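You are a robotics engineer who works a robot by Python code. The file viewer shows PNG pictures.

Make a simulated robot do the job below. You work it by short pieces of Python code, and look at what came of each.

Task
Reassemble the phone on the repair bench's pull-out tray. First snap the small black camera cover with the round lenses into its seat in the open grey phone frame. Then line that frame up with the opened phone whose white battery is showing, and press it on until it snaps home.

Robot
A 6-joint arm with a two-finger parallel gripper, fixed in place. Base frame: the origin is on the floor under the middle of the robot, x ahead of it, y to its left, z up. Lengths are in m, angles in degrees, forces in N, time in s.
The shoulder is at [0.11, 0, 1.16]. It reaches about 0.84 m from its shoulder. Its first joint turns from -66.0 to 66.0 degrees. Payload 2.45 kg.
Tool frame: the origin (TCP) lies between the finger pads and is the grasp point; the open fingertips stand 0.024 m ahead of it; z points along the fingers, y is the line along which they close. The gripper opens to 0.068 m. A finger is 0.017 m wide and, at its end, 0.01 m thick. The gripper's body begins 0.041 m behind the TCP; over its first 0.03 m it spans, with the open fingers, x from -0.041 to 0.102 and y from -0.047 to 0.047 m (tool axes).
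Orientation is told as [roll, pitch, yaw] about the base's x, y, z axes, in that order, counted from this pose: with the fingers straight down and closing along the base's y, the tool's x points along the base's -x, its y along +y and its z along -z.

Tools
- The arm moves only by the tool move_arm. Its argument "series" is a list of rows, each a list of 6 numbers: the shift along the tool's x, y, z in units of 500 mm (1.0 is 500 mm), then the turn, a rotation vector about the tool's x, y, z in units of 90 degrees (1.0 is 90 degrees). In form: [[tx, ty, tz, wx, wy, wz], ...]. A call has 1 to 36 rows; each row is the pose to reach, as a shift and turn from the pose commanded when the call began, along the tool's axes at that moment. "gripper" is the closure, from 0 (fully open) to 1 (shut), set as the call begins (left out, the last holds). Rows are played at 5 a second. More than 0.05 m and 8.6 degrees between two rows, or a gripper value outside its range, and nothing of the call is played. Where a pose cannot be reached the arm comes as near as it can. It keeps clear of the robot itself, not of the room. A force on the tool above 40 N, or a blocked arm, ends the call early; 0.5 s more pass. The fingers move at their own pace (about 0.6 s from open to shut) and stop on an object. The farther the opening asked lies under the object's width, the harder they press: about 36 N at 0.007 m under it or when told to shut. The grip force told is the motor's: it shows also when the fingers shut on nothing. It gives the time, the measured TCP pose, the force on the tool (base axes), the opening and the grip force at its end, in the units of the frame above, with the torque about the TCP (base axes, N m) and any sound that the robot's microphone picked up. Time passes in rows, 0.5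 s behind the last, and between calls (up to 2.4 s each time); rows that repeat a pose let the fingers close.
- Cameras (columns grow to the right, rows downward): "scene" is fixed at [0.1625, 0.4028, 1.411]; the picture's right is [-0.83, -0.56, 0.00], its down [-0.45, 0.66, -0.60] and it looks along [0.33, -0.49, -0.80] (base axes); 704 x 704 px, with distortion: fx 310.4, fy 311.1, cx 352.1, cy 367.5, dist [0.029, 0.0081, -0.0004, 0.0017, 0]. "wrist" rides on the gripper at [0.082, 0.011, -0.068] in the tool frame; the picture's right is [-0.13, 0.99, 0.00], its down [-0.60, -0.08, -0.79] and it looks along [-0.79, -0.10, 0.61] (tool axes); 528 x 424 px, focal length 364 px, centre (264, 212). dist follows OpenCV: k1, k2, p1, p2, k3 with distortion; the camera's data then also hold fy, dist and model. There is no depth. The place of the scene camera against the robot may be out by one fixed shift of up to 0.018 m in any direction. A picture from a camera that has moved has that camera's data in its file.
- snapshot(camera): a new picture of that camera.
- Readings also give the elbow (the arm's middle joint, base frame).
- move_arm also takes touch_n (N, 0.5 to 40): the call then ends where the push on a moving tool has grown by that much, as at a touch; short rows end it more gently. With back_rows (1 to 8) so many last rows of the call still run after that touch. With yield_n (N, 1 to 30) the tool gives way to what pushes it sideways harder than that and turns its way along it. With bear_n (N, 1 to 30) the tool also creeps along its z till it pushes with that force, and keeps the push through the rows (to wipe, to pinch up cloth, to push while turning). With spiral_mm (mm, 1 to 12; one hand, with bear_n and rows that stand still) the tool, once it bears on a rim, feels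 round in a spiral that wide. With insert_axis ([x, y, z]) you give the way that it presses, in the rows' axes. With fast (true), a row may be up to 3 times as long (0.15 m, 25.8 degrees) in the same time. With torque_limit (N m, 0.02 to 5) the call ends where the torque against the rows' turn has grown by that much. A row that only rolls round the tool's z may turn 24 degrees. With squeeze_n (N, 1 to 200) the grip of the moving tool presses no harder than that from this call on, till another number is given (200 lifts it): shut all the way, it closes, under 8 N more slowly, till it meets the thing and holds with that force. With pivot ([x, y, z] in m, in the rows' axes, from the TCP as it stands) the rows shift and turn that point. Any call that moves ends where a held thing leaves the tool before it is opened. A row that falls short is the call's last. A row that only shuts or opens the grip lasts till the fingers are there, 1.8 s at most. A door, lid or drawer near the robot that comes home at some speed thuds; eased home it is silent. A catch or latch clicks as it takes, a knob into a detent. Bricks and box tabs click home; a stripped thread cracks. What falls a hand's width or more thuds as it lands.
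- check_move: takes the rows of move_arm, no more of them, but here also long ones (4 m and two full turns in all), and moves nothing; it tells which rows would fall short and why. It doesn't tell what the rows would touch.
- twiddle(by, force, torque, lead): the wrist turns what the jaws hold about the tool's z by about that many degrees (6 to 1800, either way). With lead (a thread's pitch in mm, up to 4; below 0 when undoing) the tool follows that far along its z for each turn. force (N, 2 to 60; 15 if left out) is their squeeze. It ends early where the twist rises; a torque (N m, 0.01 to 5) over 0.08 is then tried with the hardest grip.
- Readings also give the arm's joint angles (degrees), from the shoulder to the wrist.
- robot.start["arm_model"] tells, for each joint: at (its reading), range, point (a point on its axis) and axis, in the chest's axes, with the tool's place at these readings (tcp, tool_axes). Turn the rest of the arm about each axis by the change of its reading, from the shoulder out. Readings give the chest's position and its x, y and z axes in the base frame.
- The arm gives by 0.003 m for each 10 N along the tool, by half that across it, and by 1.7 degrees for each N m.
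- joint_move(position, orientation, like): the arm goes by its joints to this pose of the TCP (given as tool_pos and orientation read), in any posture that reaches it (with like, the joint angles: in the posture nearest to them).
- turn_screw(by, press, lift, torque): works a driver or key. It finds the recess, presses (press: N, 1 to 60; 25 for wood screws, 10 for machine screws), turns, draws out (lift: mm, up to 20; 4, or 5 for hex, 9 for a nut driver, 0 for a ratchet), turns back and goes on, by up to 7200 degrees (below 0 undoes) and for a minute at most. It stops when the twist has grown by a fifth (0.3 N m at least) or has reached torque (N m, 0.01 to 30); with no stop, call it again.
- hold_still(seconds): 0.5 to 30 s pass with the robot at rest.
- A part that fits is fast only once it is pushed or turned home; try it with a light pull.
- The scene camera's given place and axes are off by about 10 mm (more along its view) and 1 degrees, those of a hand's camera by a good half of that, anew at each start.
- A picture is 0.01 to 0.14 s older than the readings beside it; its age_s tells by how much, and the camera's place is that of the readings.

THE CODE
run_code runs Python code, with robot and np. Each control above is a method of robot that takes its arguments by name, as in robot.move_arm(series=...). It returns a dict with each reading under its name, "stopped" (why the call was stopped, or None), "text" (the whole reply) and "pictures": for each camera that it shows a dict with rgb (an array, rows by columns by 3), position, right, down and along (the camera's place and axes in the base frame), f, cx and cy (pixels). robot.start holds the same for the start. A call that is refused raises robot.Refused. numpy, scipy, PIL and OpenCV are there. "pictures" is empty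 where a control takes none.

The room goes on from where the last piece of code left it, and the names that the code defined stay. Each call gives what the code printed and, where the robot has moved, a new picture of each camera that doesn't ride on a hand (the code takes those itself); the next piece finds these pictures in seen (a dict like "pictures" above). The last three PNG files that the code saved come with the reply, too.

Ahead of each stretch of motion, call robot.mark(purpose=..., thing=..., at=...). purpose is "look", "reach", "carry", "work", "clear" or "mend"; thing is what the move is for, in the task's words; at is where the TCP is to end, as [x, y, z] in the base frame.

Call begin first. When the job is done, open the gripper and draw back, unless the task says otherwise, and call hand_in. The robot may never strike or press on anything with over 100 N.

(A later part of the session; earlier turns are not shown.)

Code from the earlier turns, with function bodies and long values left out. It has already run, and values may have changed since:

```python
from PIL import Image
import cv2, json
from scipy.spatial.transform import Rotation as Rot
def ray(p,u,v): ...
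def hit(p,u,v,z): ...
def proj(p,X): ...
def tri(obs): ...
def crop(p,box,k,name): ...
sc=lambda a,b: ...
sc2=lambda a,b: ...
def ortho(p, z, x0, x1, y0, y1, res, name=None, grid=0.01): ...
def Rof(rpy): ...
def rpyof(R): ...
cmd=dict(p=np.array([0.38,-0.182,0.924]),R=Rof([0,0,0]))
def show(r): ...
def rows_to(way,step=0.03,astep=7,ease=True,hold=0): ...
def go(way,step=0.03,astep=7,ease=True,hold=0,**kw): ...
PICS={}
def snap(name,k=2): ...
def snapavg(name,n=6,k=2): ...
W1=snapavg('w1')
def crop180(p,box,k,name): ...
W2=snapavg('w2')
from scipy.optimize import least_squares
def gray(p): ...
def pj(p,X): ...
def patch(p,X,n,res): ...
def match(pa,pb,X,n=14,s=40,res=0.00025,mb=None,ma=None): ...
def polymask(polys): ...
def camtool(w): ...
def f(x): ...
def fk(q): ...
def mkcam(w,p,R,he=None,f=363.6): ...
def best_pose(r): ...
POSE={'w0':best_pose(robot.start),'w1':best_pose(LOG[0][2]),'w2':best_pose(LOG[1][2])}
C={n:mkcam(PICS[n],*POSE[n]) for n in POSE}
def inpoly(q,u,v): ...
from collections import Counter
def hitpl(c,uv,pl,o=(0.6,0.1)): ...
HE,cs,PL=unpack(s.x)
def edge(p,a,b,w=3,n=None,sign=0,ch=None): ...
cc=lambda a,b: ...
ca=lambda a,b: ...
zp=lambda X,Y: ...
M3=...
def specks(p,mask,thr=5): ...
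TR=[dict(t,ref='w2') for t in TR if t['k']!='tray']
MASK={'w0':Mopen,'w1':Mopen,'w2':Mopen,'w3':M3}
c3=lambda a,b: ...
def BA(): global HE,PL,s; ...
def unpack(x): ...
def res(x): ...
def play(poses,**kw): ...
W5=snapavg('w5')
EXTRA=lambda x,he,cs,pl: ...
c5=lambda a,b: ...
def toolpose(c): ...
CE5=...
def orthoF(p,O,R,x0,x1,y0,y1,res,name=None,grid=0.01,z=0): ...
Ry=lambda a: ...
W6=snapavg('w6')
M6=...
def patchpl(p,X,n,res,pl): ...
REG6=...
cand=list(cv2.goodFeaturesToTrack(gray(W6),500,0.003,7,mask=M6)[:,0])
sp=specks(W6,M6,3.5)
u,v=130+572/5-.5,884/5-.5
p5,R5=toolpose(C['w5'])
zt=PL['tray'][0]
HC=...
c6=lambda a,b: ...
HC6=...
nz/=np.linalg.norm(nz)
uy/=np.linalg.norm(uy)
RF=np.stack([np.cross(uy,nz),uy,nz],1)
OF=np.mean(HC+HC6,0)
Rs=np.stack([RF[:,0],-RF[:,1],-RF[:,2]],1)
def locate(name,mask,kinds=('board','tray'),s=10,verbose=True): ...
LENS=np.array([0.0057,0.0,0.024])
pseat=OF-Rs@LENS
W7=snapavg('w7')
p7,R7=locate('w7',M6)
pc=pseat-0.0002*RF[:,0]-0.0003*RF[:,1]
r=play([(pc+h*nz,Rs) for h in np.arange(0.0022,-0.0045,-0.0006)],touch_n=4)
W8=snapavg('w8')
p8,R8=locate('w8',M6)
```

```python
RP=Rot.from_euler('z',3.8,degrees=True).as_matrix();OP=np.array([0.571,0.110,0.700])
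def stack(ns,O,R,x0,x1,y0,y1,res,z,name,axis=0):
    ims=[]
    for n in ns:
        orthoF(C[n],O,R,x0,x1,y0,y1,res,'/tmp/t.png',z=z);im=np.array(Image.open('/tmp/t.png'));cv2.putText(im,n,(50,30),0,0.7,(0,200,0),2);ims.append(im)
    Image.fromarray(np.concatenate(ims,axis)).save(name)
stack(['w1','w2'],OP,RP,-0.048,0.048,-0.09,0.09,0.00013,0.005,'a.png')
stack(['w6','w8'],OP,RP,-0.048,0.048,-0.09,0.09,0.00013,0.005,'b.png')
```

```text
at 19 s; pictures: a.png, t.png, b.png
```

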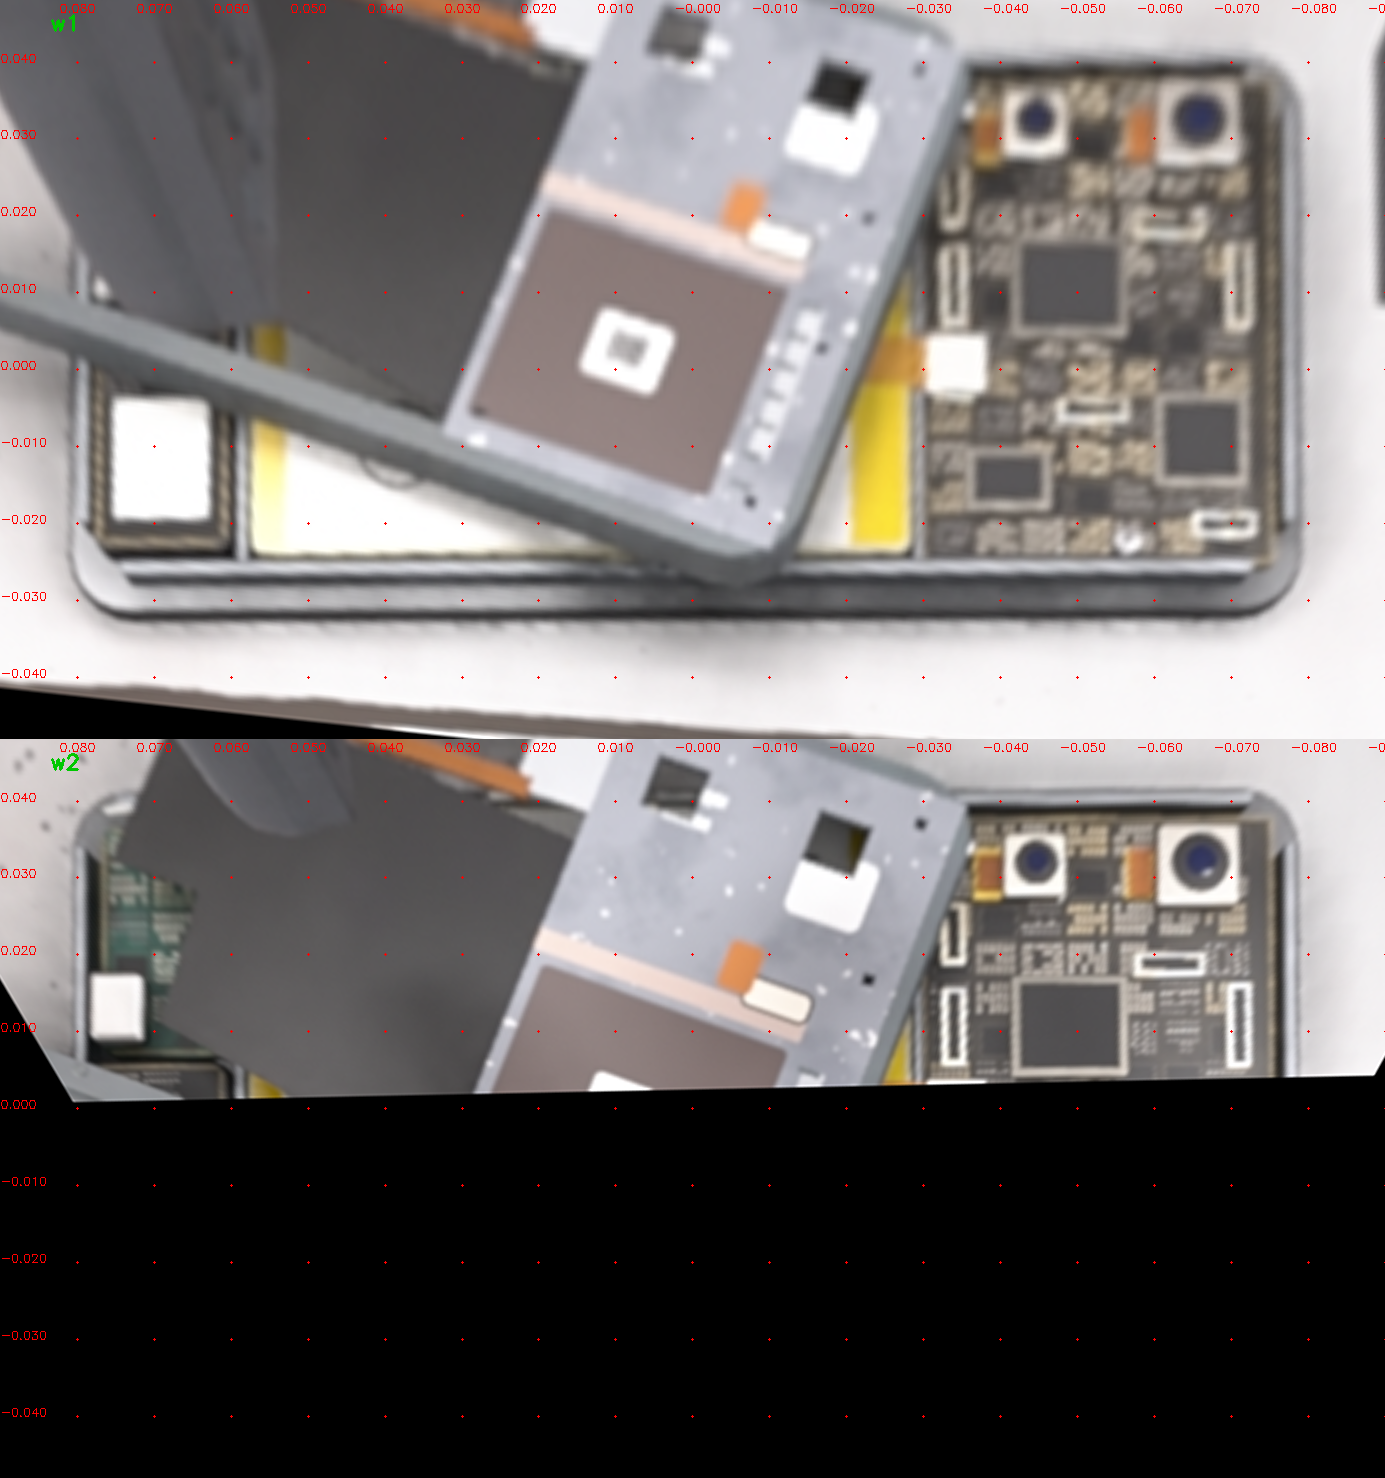

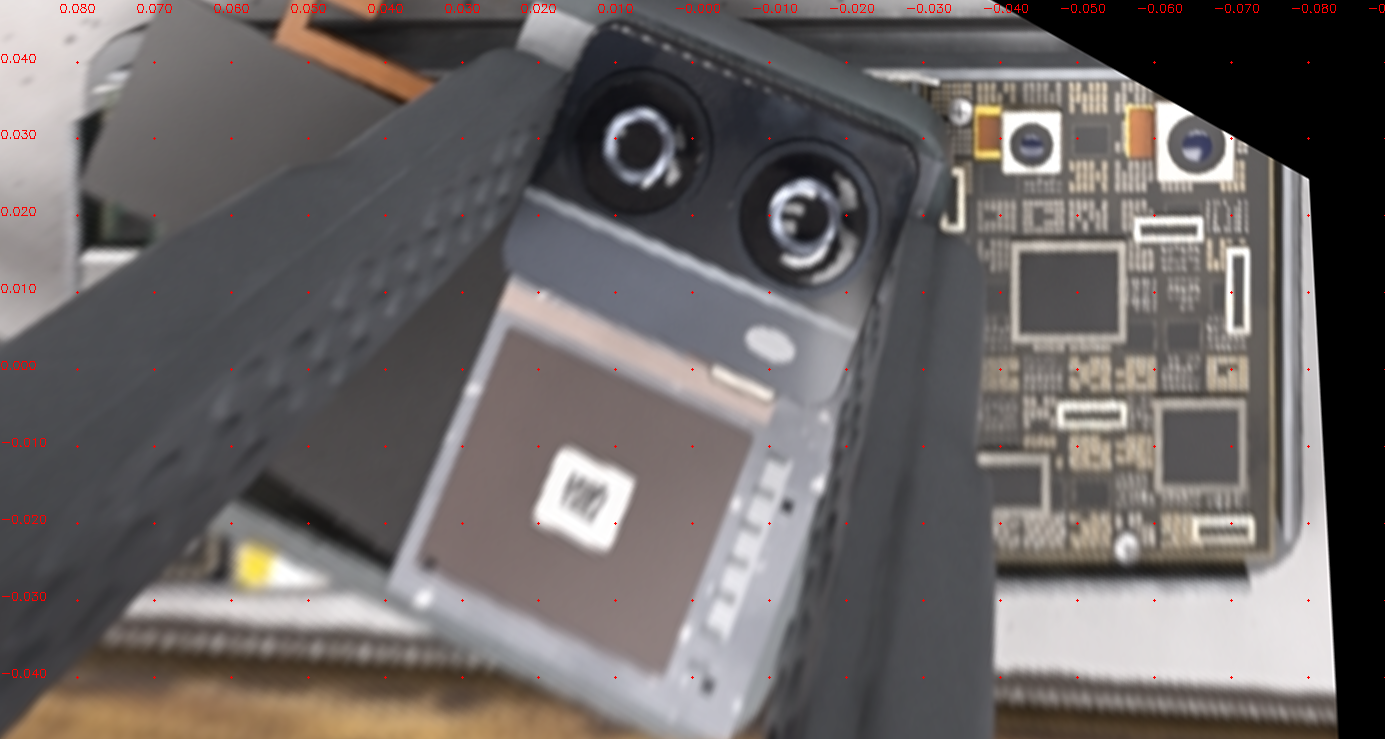

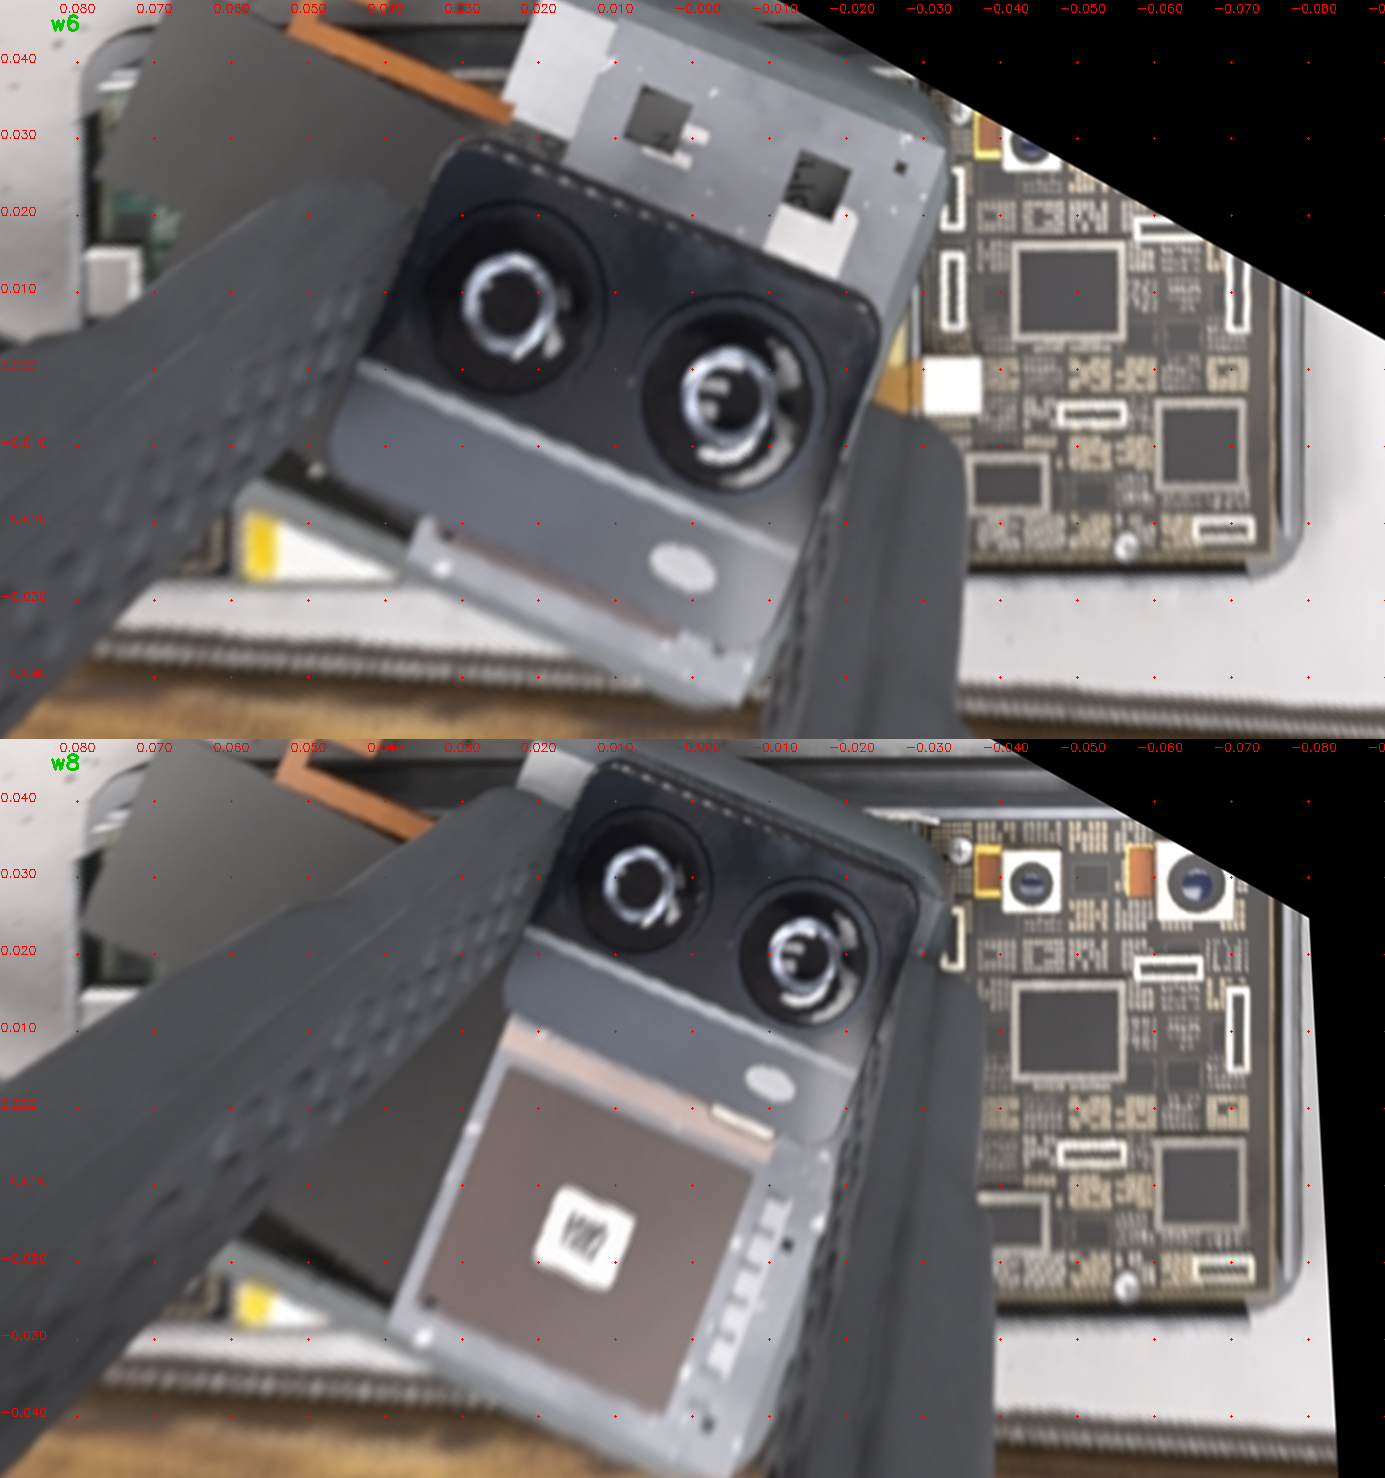

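```python
for z in(0.70,0.71,0.72,0.73):print(z,hit(C['w3'],527,181,z).round(3),hit(C['w4'],527,207,z).round(3),hit(C['w2'],490,206,z).round(3),hit(C['w2'],527,210,z).round(3),hit(C['w1'],480,201,z).round(3))
robot.mark(purpose='work',thing='camera cover',at=[float(x) for x in pseat+[0,0,0.007]])
cmd['p']=pc+0.0003*nz
r=go([(pc+[0,0,0.007],Rs)],step=0.002)
W9=snapavg('w9');POSE['w9']=best_pose(r);p9,R9=locate('w9',M6)
print('cover in seat frame',((p9+R9@LENS-OF)@RF*1000).round(2),Rot.from_matrix(RF.T@R9@Rs.T@RF).as_rotvec(degrees=True).round(2))
Image.fromarray(cv2.resize(np.stack([gray(W8),gray(W9),gray(W9)],-1).astype(np.uint8)[:300],None,fx=2.5,fy=2.5,interpolation=cv2.INTER_CUBIC)).save('a.png')
```

```text
0.7 [0.677 0.23  0.7  ] [0.68  0.227 0.7  ] [0.673 0.244 0.7  ] [0.675 0.267 0.7  ] [0.677 0.264 0.7  ]
0.71 [0.668 0.218 0.71 ] [0.67  0.214 0.71 ] [0.662 0.233 0.71 ] [0.663 0.254 0.71 ] [0.664 0.255 0.71 ]
0.72 [0.659 0.205 0.72 ] [0.659 0.2   0.72 ] [0.65  0.222 0.72 ] [0.651 0.242 0.72 ] [0.651 0.246 0.72 ]
0.73 [0.65  0.193 0.73 ] [0.649 0.187 0.73 ] [0.639 0.212 0.73 ] [0.64  0.229 0.73 ] [0.638 0.238 0.73 ]
{'t': 20.5, 'tool_pos': [0.6007, 0.107, 0.7435], 'orientation': [2.7, -3.1, 162.8], 'contact_force': [0.7, -1.2, -0.2], 'ft_torque': [-0.03, 0.0, -0.01], 'finger_gap': 0.0424, 'grasp_force': 13.7, 'stopped': None}
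["joints allow a turn about the tool's z of: [320.0, -20.0]"]
w9 cam in cmd tool [ 0.0838  0.0107 -0.066 ] along [-0.7883 -0.1047  0.6064] right [-0.1321  0.9912 -0.0006]
w9 30 pts [ 0.0001 -0.0002 -0.0003 -0.0082 -0.0087  0.0498] rms 0.13
cover in seat frame [ 0.05 -0.41  5.92] [-0.12  0.23 -0.14]
at 20 s; pictures: scene, w9.png, a.png
```

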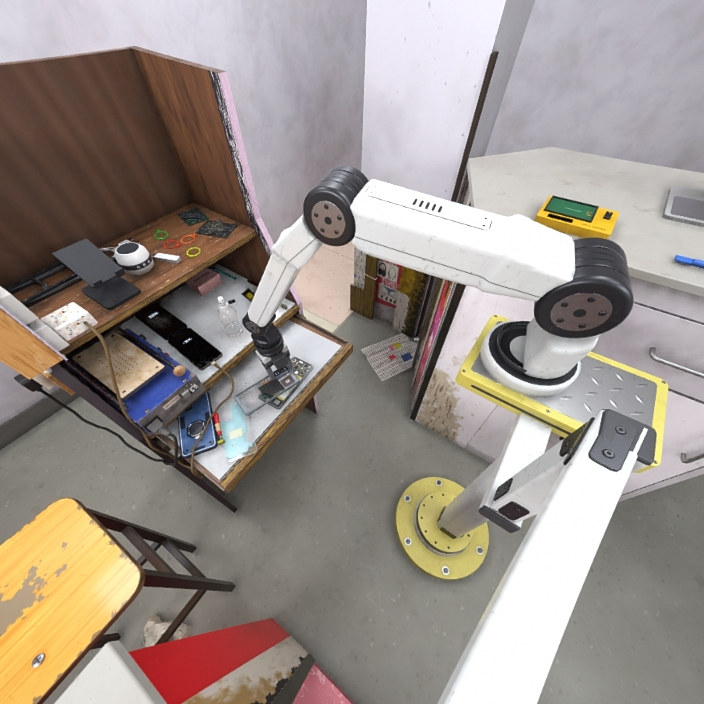

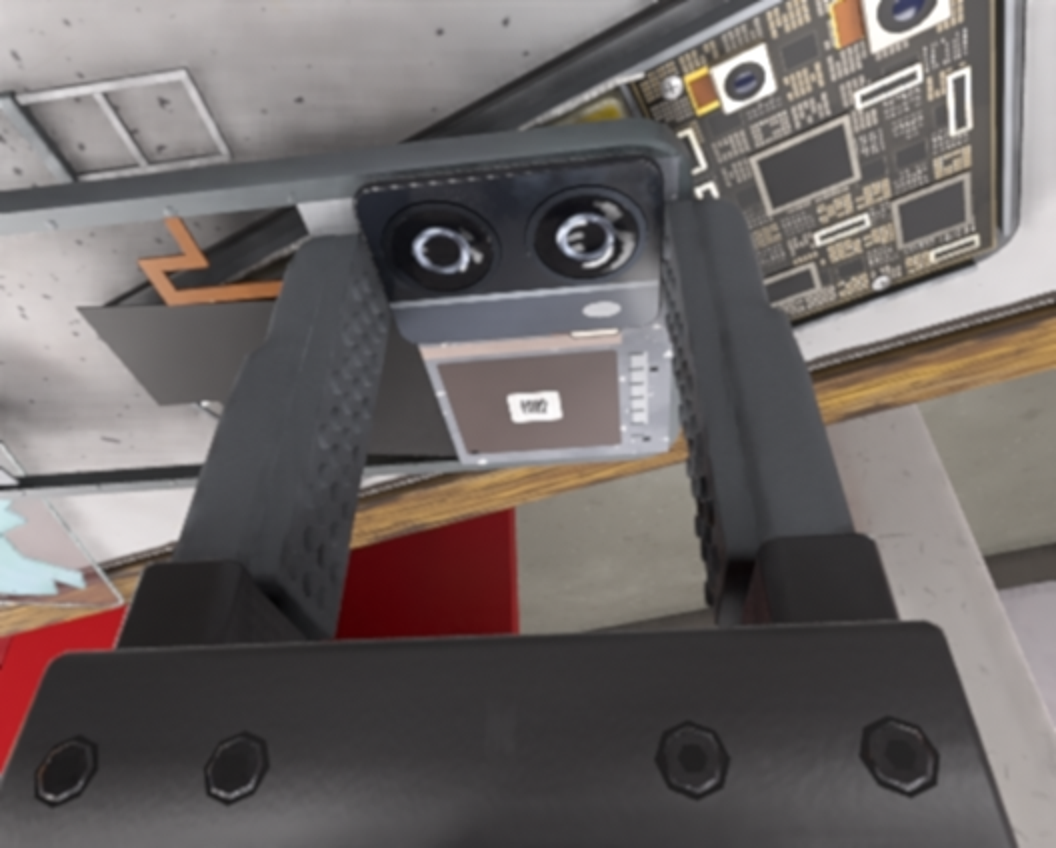

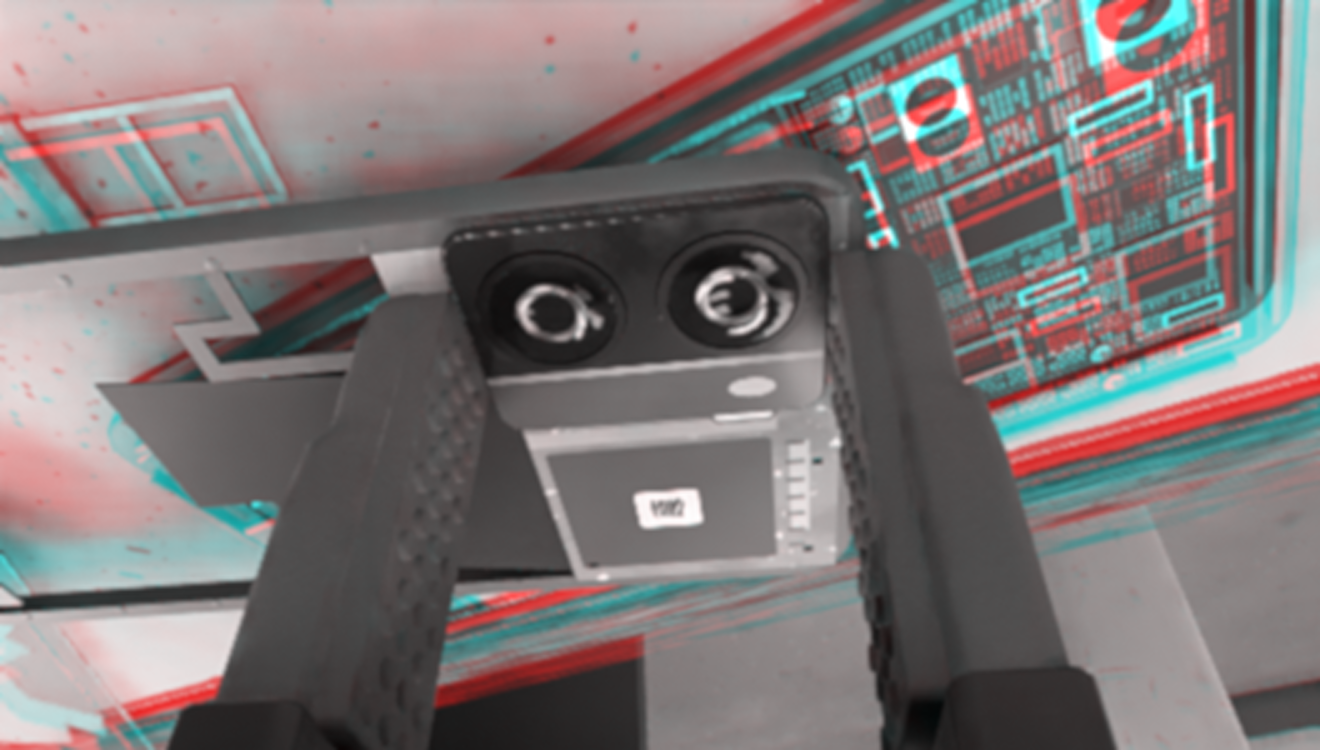

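```python
print(r['joint angles'])
lens_t=OP+RP@np.array([0.0305,-0.0548,0.0085])
for rpy in([0,0,183.8],[0,0,181],[0,0,179],[1,0,183.8],[-1,0,183.8],[2,0,183.8],[-2,0,183.8],[3,0,183.8],[-3,0,183.8],[0,0,93.8]):
    Rt=Rof(rpy);pt=lens_t-Rt@LENS
    rows,_,_=rows_to([(pt,Rt)],0.02,6);print(rpy,pt.round(4),robot.check_move(series=rows)['text'])
```

```text
[-12.5, 77.4, 0.0, 72.1, -1.5, 34.4, -149.1]
[0, 0, 183.8] [0.5994 0.057  0.7325] every row is in reach
[0, 0, 181] [0.5994 0.0572 0.7325] every row is in reach
[0, 0, 179] [0.5994 0.0574 0.7325] every row is in reach
[1, 0, 183.8] [0.5993 0.0574 0.7325] every row is in reach
[-1, 0, 183.8] [0.5994 0.0565 0.7325] would fall short: row 5 (row 5: joint 6 at its end (1 is at the shoulder); short by 0.008 m and 4.0 degrees; no clear posture reaches the last pose from here; it does with the tool turned by [15.0, 1.0, 0.0] degrees about the base axes)
[2, 0, 183.8] [0.5993 0.0578 0.7325] every row is in reach
[-2, 0, 183.8] [0.5994 0.0561 0.7325] would fall short: row 5 (row 5: joint 6 at its end (1 is at the shoulder); short by 0.009 m and 4.0 degrees; no clear posture reaches the last pose from here; it does with the tool turned by [15.0, 1.0, 0.0] degrees about the base axes)
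[3, 0, 183.8] [0.5993 0.0582 0.7325] every row is in reach
[-3, 0, 183.8] [0.5995 0.0557 0.7325] would fall short: row 4, 5 (row 4: joint 6 at its end (1 is at the shoulder); short by 0.006 m and 3.0 degrees; no clear posture reaches the last pose from here; it does with the tool turned by [15.0, 1.0, 0.0] degrees about the base axes)
[0, 0, 93.8] [0.6047 0.063  0.7325] every row is in reach
at 20 s; pictures: scene
```

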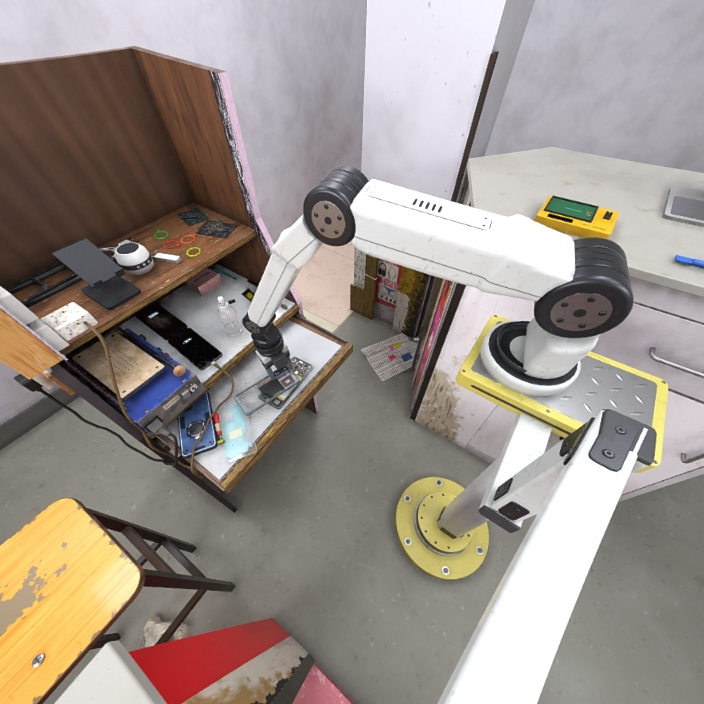

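```python
def ik(p,R,q0):
    idx=[0,1,3,4,5,6]
    def f(x):
        q=np.zeros(7);q[idx]=x;pp,o=fk(q);return np.r_[(pp-p)*1000,Rot.from_matrix(Rof(o)@R.T).as_rotvec(degrees=True)]
    return least_squares(f,np.array(q0)[idx]).x.round(2)
for rpy in([0,0,183.8],[0,0,184.3],[0,0,185],[0,0,186],[0,0,188],[0,0,190],[0,0,195],[0,0,200],[2,0,183.8],[3,0,183.8]):
    Rt=Rof(rpy);pt=lens_t-Rt@LENS
    rows,_,_=rows_to([(pt,Rt)],0.02,6,hold=3);t=robot.check_move(series=rows);print(rpy,ik(pt,Rt,r['joint angles']),t['text'][:200])
    print('   ',robot.check_move(series=rows[-1:])['text'][:160])
print(t)
```

```text
[0, 0, 183.8] [  -6.59   76.83   76.77    0.     26.4  -177.2 ] every row is in reach
    every row is in reach
[0, 0, 184.3] [  -6.58   76.83   76.77    0.     26.4  -177.71] every row is in reach
    every row is in reach
[0, 0, 185] [  -6.58   76.83   76.77    0.     26.4  -178.42] would fall short: row 5, 6, 7, 8 (row 5: joint 6 at its end (1 is at the shoulder); short by 0.007 m and 3.0 degrees; no clear posture reaches the last pose from here; it does with the tool turned by 
    would fall short: row 1 (row 1: joint 6 at its end (1 is at the shoulder); short by 0.008 m and 4.0 degrees; no clear posture reaches the last pose from here; i
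[0, 0, 186] [  -6.56   76.82   76.77    0.     26.4  -179.43] would fall short: row 5, 6, 7, 8 (row 5: joint 6 at its end (1 is at the shoulder); short by 0.008 m and 4.0 degrees; no clear posture reaches the last pose from here; it does with the tool turned by 
    would fall short: row 1 (row 1: joint 6 at its end (1 is at the shoulder); short by 0.01 m and 4.0 degrees; no clear posture reaches the last pose from here; it
[0, 0, 188] [  -6.54   76.82   76.77    0.     26.4  -181.45] would fall short: row 6, 7, 8, 9 (row 6: joint 6 at its end (1 is at the shoulder); short by 0.008 m and 4.0 degrees; no clear posture reaches the last pose from here; it does with the tool turned by 
    would fall short: row 1 (row 1: joint 6 at its end (1 is at the shoulder); short by 0.008 m and 4.0 degrees; no clear posture reaches the last pose from here; i
[0, 0, 190] [  -6.52   76.83   76.77    0.     26.4  -183.47] would fall short: row 5, 6, 7, 8, 9 (row 5: joint 6 at its end (1 is at the shoulder); short by 0.006 m and 3.0 degrees; no clear posture reaches the last pose from here; it does with the tool turned 
    would fall short: row 1 (row 1: joint 6 at its end (1 is at the shoulder); short by 0.013 m and 7.0 degrees; no clear posture reaches the last pose from here; i
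[0, 0, 195] [  -6.46   76.83   76.76    0.     26.41 -188.53] would fall short: row 5, 6, 7, 8, 9, 10 (row 5: joint 6 at its end (1 is at the shoulder); short by 0.005 m and 3.0 degrees; another posture of the arm reaches the last pose)
    would fall short: row 1 (row 1: joint 6 at its end (1 is at the shoulder); short by 0.019 m and 11.0 degrees; another posture of the arm reaches the last pose)
[0, 0, 200] [  -6.4    76.84   76.73    0.     26.42 -193.59] would fall short: row 6, 7, 8, 9, 10, 11 (row 6: joint 6 at its end (1 is at the shoulder); short by 0.01 m and 6.0 degrees; another posture of the arm reaches the last pose)
    would fall short: row 1 (row 1: joint 6 at its end (1 is at the shoulder); short by 0.021 m and 15.0 degrees; another posture of the arm reaches the last pose)
[2, 0, 183.8] [  -7.4    76.89   76.65   -4.45   26.66 -172.41] every row is in reach
    every row is in reach
[3, 0, 183.8] [  -7.81   76.93   76.56   -6.63   26.87 -170.05] every row is in reach
    every row is in reach
{'stopped': None, 'text': 'every row is in reach', 'every row is in reach': '', 'pictures': {}}
at 20 s; pictures: scene
```

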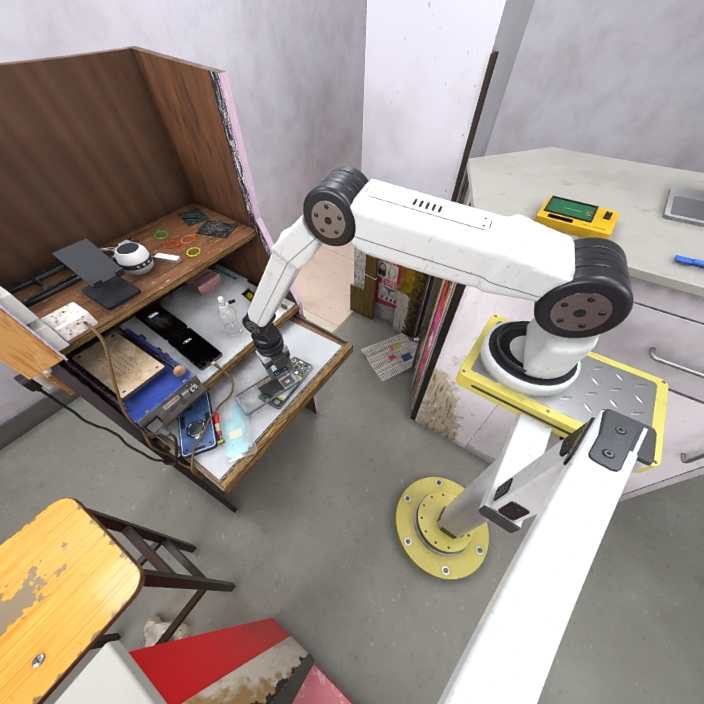

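```python
robot.mark(purpose='carry',thing='grey phone frame',at=[float(x) for x in pc])
r=go([(pc+0.0001*nz,Rs)],step=0.003)
W10=snapavg('w10');POSE['w10']=best_pose(r);p10,R10=locate('w10',M6)
h10=((p10+R10@LENS-OF)@RF*1000).round(2);print(h10)
assert h10[2]<1.0
Rs2=Rot.from_rotvec(-90*nz,degrees=True).as_matrix()@Rs
GF=np.array([-0.0048,0.007,0.0]);pg=OF+RF@GF+0.024*nz
robot.mark(purpose='reach',thing='grey phone frame',at=[float(x) for x in pg])
rot=lambda a:Rot.from_rotvec(-a*nz,degrees=True).as_matrix()@Rs
rows,pe,Re=rows_to([(pc+0.007*nz,rot(1)),((pc+pg)/2+0.014*nz,rot(45)),(pg+0.011*nz,Rs2)],0.006,8)
r=robot.move_arm(series=[[0.]*6]*2+rows,gripper=0.25);cmd['p'],cmd['R']=pe,Re;show(r)
W11=snapavg('w11');POSE['w11']=best_pose(r);p11,R11=locate('w11',M3)
print('tip in seat frame',((p11+R11@[0,0,.024]-OF)@RF*1000).round(2),Rot.from_matrix(RF.T@R11@Rs2.T@RF).as_rotvec(degrees=True).round(2))
orthoF(C['w11'],OF,RF,-0.08,0.03,-0.05,0.15,0.00014,'b.png');
```

```text
{'t': 21.3, 'tool_pos': [0.6007, 0.1067, 0.7379], 'orientation': [2.7, -3.1, 162.8], 'contact_force': [0.6, 0.1, 0.5], 'ft_torque': [0.0, 0.04, 0.0], 'finger_gap': 0.0424, 'grasp_force': 13.3, 'stopped': None}
["joints allow a turn about the tool's z of: [320.0, -20.0]"]
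w10 cam in cmd tool [ 0.0849  0.0114 -0.0657] along [-0.7881 -0.1044  0.6066] right [-0.1331  0.9911 -0.0023]
w10 30 pts [ 0.0002 -0.0002  0.0001 -0.0128 -0.0129  0.0505] rms 0.16
[ 0.25 -0.27  0.22]
{'t': 25.5, 'tool_pos': [0.6044, 0.113, 0.7464], 'orientation': [3.0, 2.4, 73.0], 'contact_force': [0.7, -1.3, -0.6], 'ft_torque': [0.03, 0.04, -0.05], 'finger_gap': 0.0508, 'grasp_force': 0.1, 'stopped': None}
["joints allow a turn about the tool's z of: [230.0, -110.0]"]
w11 cam in cmd tool [ 0.0831  0.0097 -0.0665] along [-0.7872 -0.1004  0.6084] right [-0.1292  0.9916 -0.0036]
w11 8 pts [-0.0002 -0.0001  0.0003  0.0044 -0.0033  0.027 ] rms 0.37
tip in seat frame [-5.02  6.85 10.77] [0.14 0.19 0.  ]
at 25 s; pictures: scene, w10.png, w11.png, b.png
```

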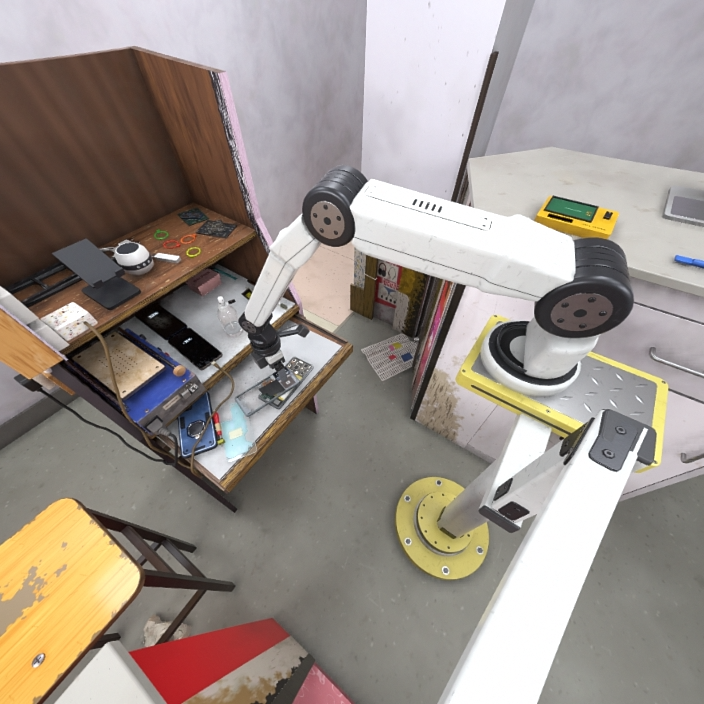

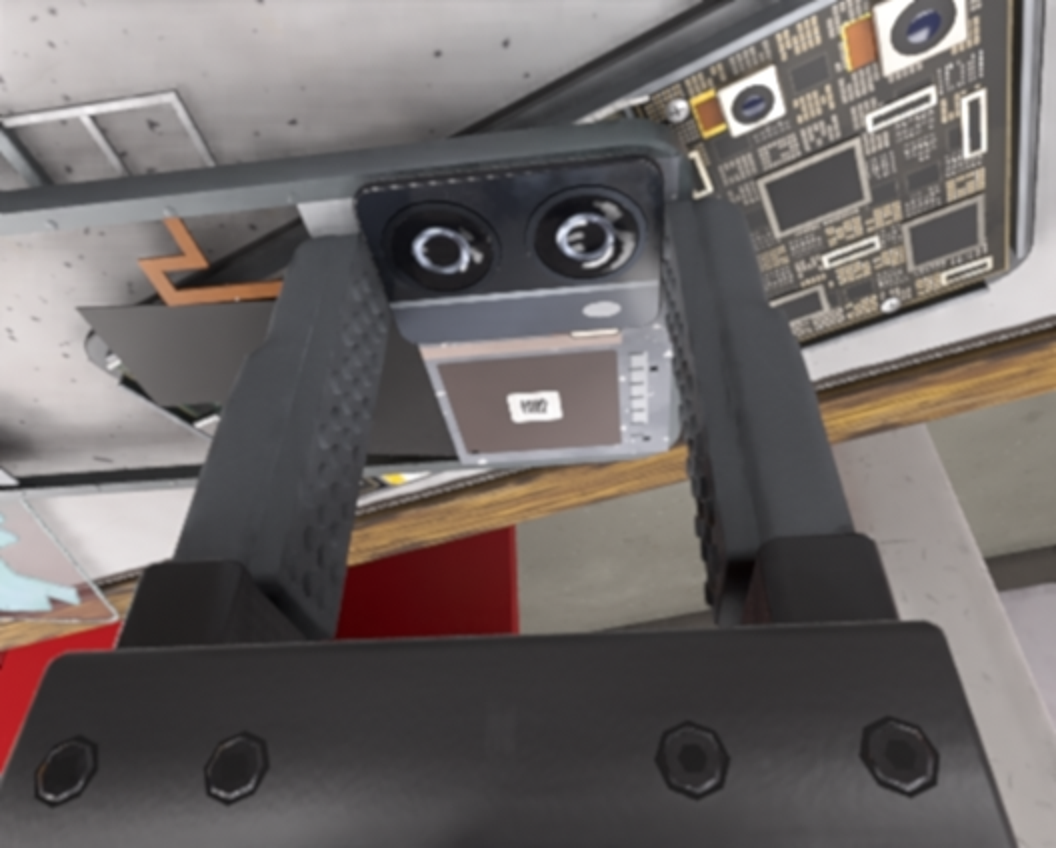

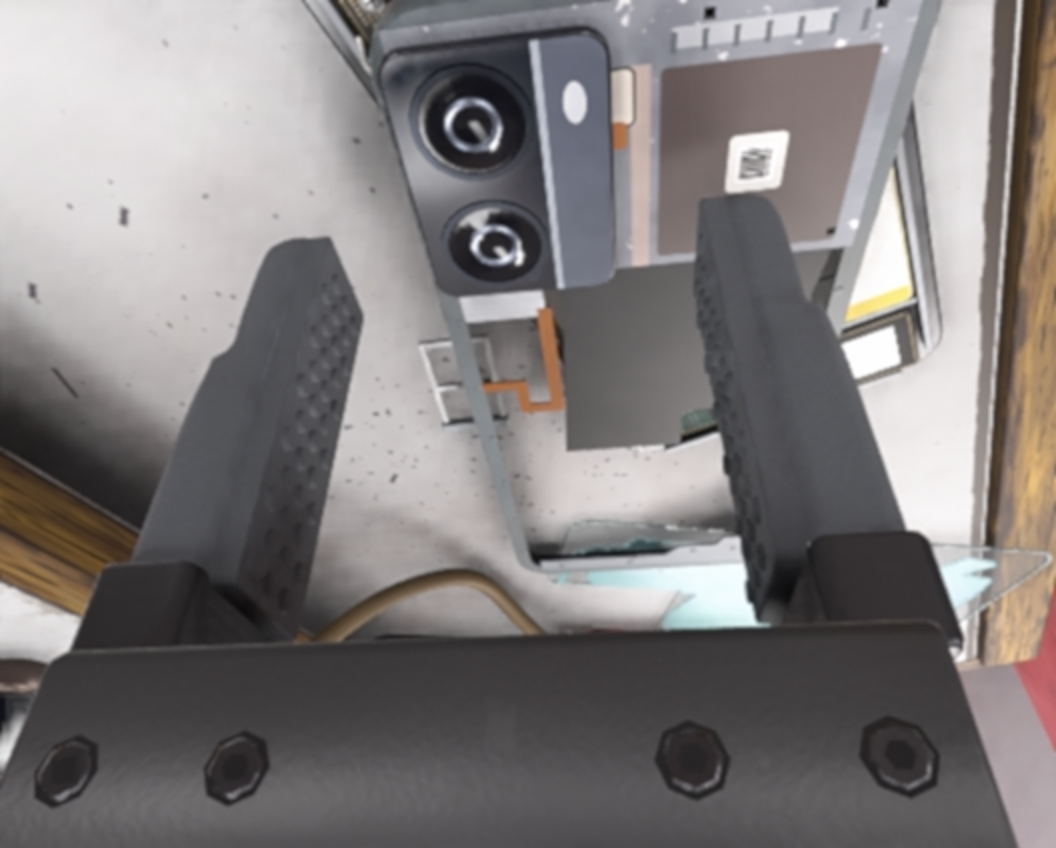

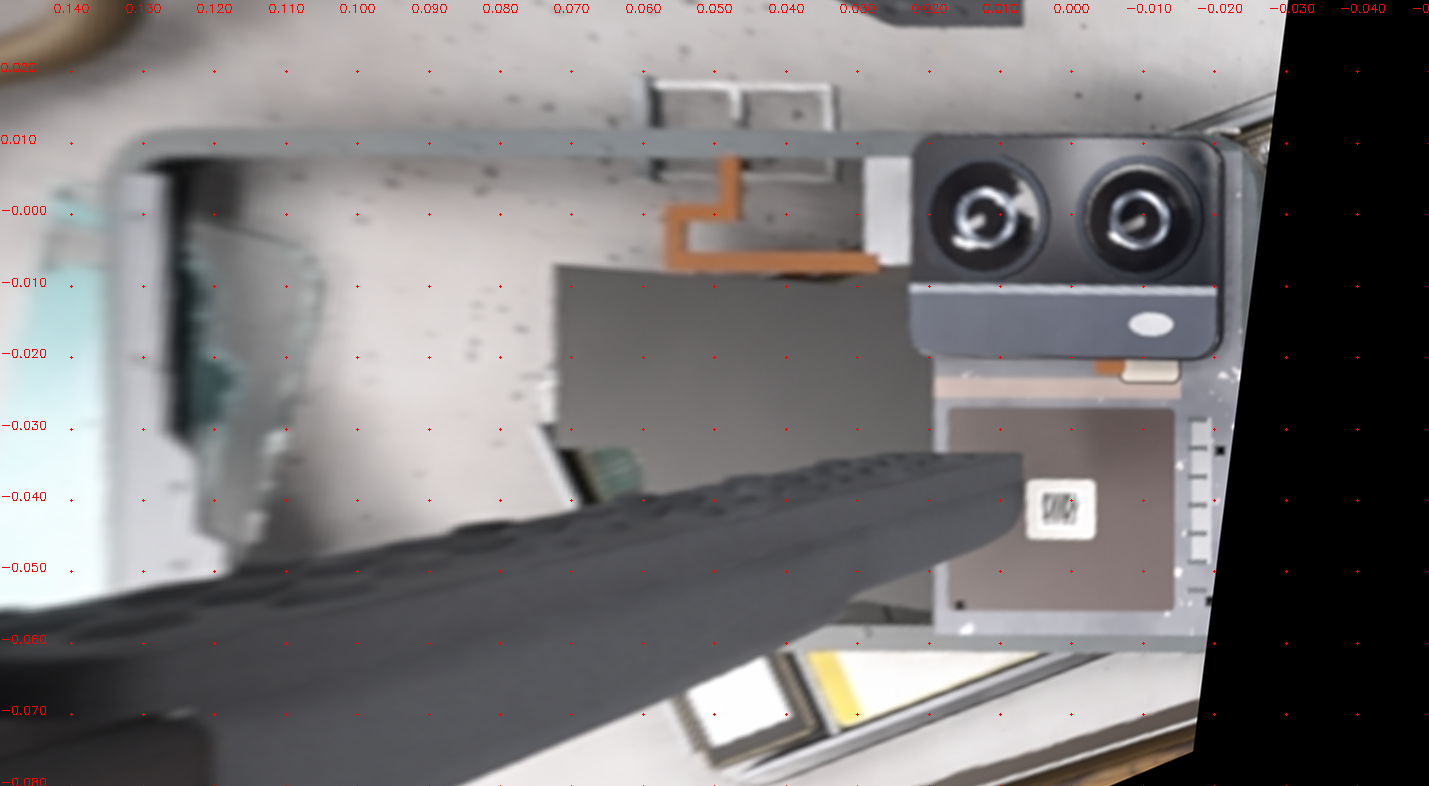

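```python
GF=np.array([-0.0051,0.007,0.0]);pg=OF+RF@GF+0.024*nz
robot.mark(purpose='reach',thing='grey phone frame',at=[float(x) for x in pg])
r=play([(pg+h*nz,Rs2) for h in(0.0085,0.006,0.0038,0.002,0.001,0.0002)],gripper=0.47,touch_n=3)
W12=snapavg('w12');POSE['w12']=best_pose(r)
M12_=polymask([[(300,240),(385,225),(415,315),(355,640),(700,618),(640,290),(640,195),(725,190),(780,300),(860,525),(1056,520),(1056,848),(0,848),(0,560),(180,560),(255,350)]])
p12,R12=locate('w12',M12_)
h=((p12+R12@[0,0,.024]-OF)@RF*1000).round(2);print('tip in seat frame',h,Rot.from_matrix(RF.T@R12@Rs2.T@RF).as_rotvec(degrees=True).round(2))
if h[2]<0.6:
    r=play([(cmd['p'],Rs2)]*3,gripper=1.0,squeeze_n=22)
    W13=snapavg('w13');POSE['w13']=best_pose(r);p13,R13=locate('w13',M12_)
    orthoF(C['w13'],OF,RF,-0.08,0.03,-0.05,0.15,0.00014,'b.png');
```

```text
{'t': 26.9, 'tool_pos': [0.6033, 0.113, 0.7359], 'orientation': [2.8, 2.8, 73.1], 'contact_force': [-0.3, -0.3, -0.6], 'ft_torque': [-0.03, 0.02, 0.02], 'finger_gap': 0.0358, 'grasp_force': 0.2, 'stopped': None}
["joints allow a turn about the tool's z of: [230.0, -110.0]"]
fk [0.6023 0.1138 0.7364] [ 2.7041  2.6949 73.104 ]
w12 cam in cmd tool [ 0.0812  0.0094 -0.0674] along [-0.7842 -0.1034  0.6118] right [-0.1286  0.9917  0.0029]
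w12 7 pts [ 0.0004  0.0004  0.0005  0.0084 -0.0182  0.0235] rms 0.43
tip in seat frame [-5.15  7.88  0.04] [-0.17 -0.06 -0.01]
{'t': 27.9, 'tool_pos': [0.6032, 0.1131, 0.736], 'orientation': [2.8, 2.8, 73.1], 'contact_force': [-1.4, -0.3, -0.3], 'ft_torque': [0.01, 0.03, -0.02], 'finger_gap': 0.0303, 'grasp_force': 19.7, 'stopped': None}
['mean force: [0.07, -0.05, 0.33]', "joints allow a turn about the tool's z of: [230.0, -110.0]", 'heard: pop']
fk [0.6023 0.1138 0.7364] [ 2.7041  2.6949 73.104 ]
w13 cam in cmd tool [ 0.0811  0.0096 -0.0675] along [-0.7842 -0.1033  0.6118] right [-0.1285  0.9916  0.0028]
w13 6 pts [ 0.0004  0.0005  0.0006  0.0068 -0.0207  0.0361] rms 0.43
at 28 s; pictures: scene, w12.png, w13.png, b.png
```

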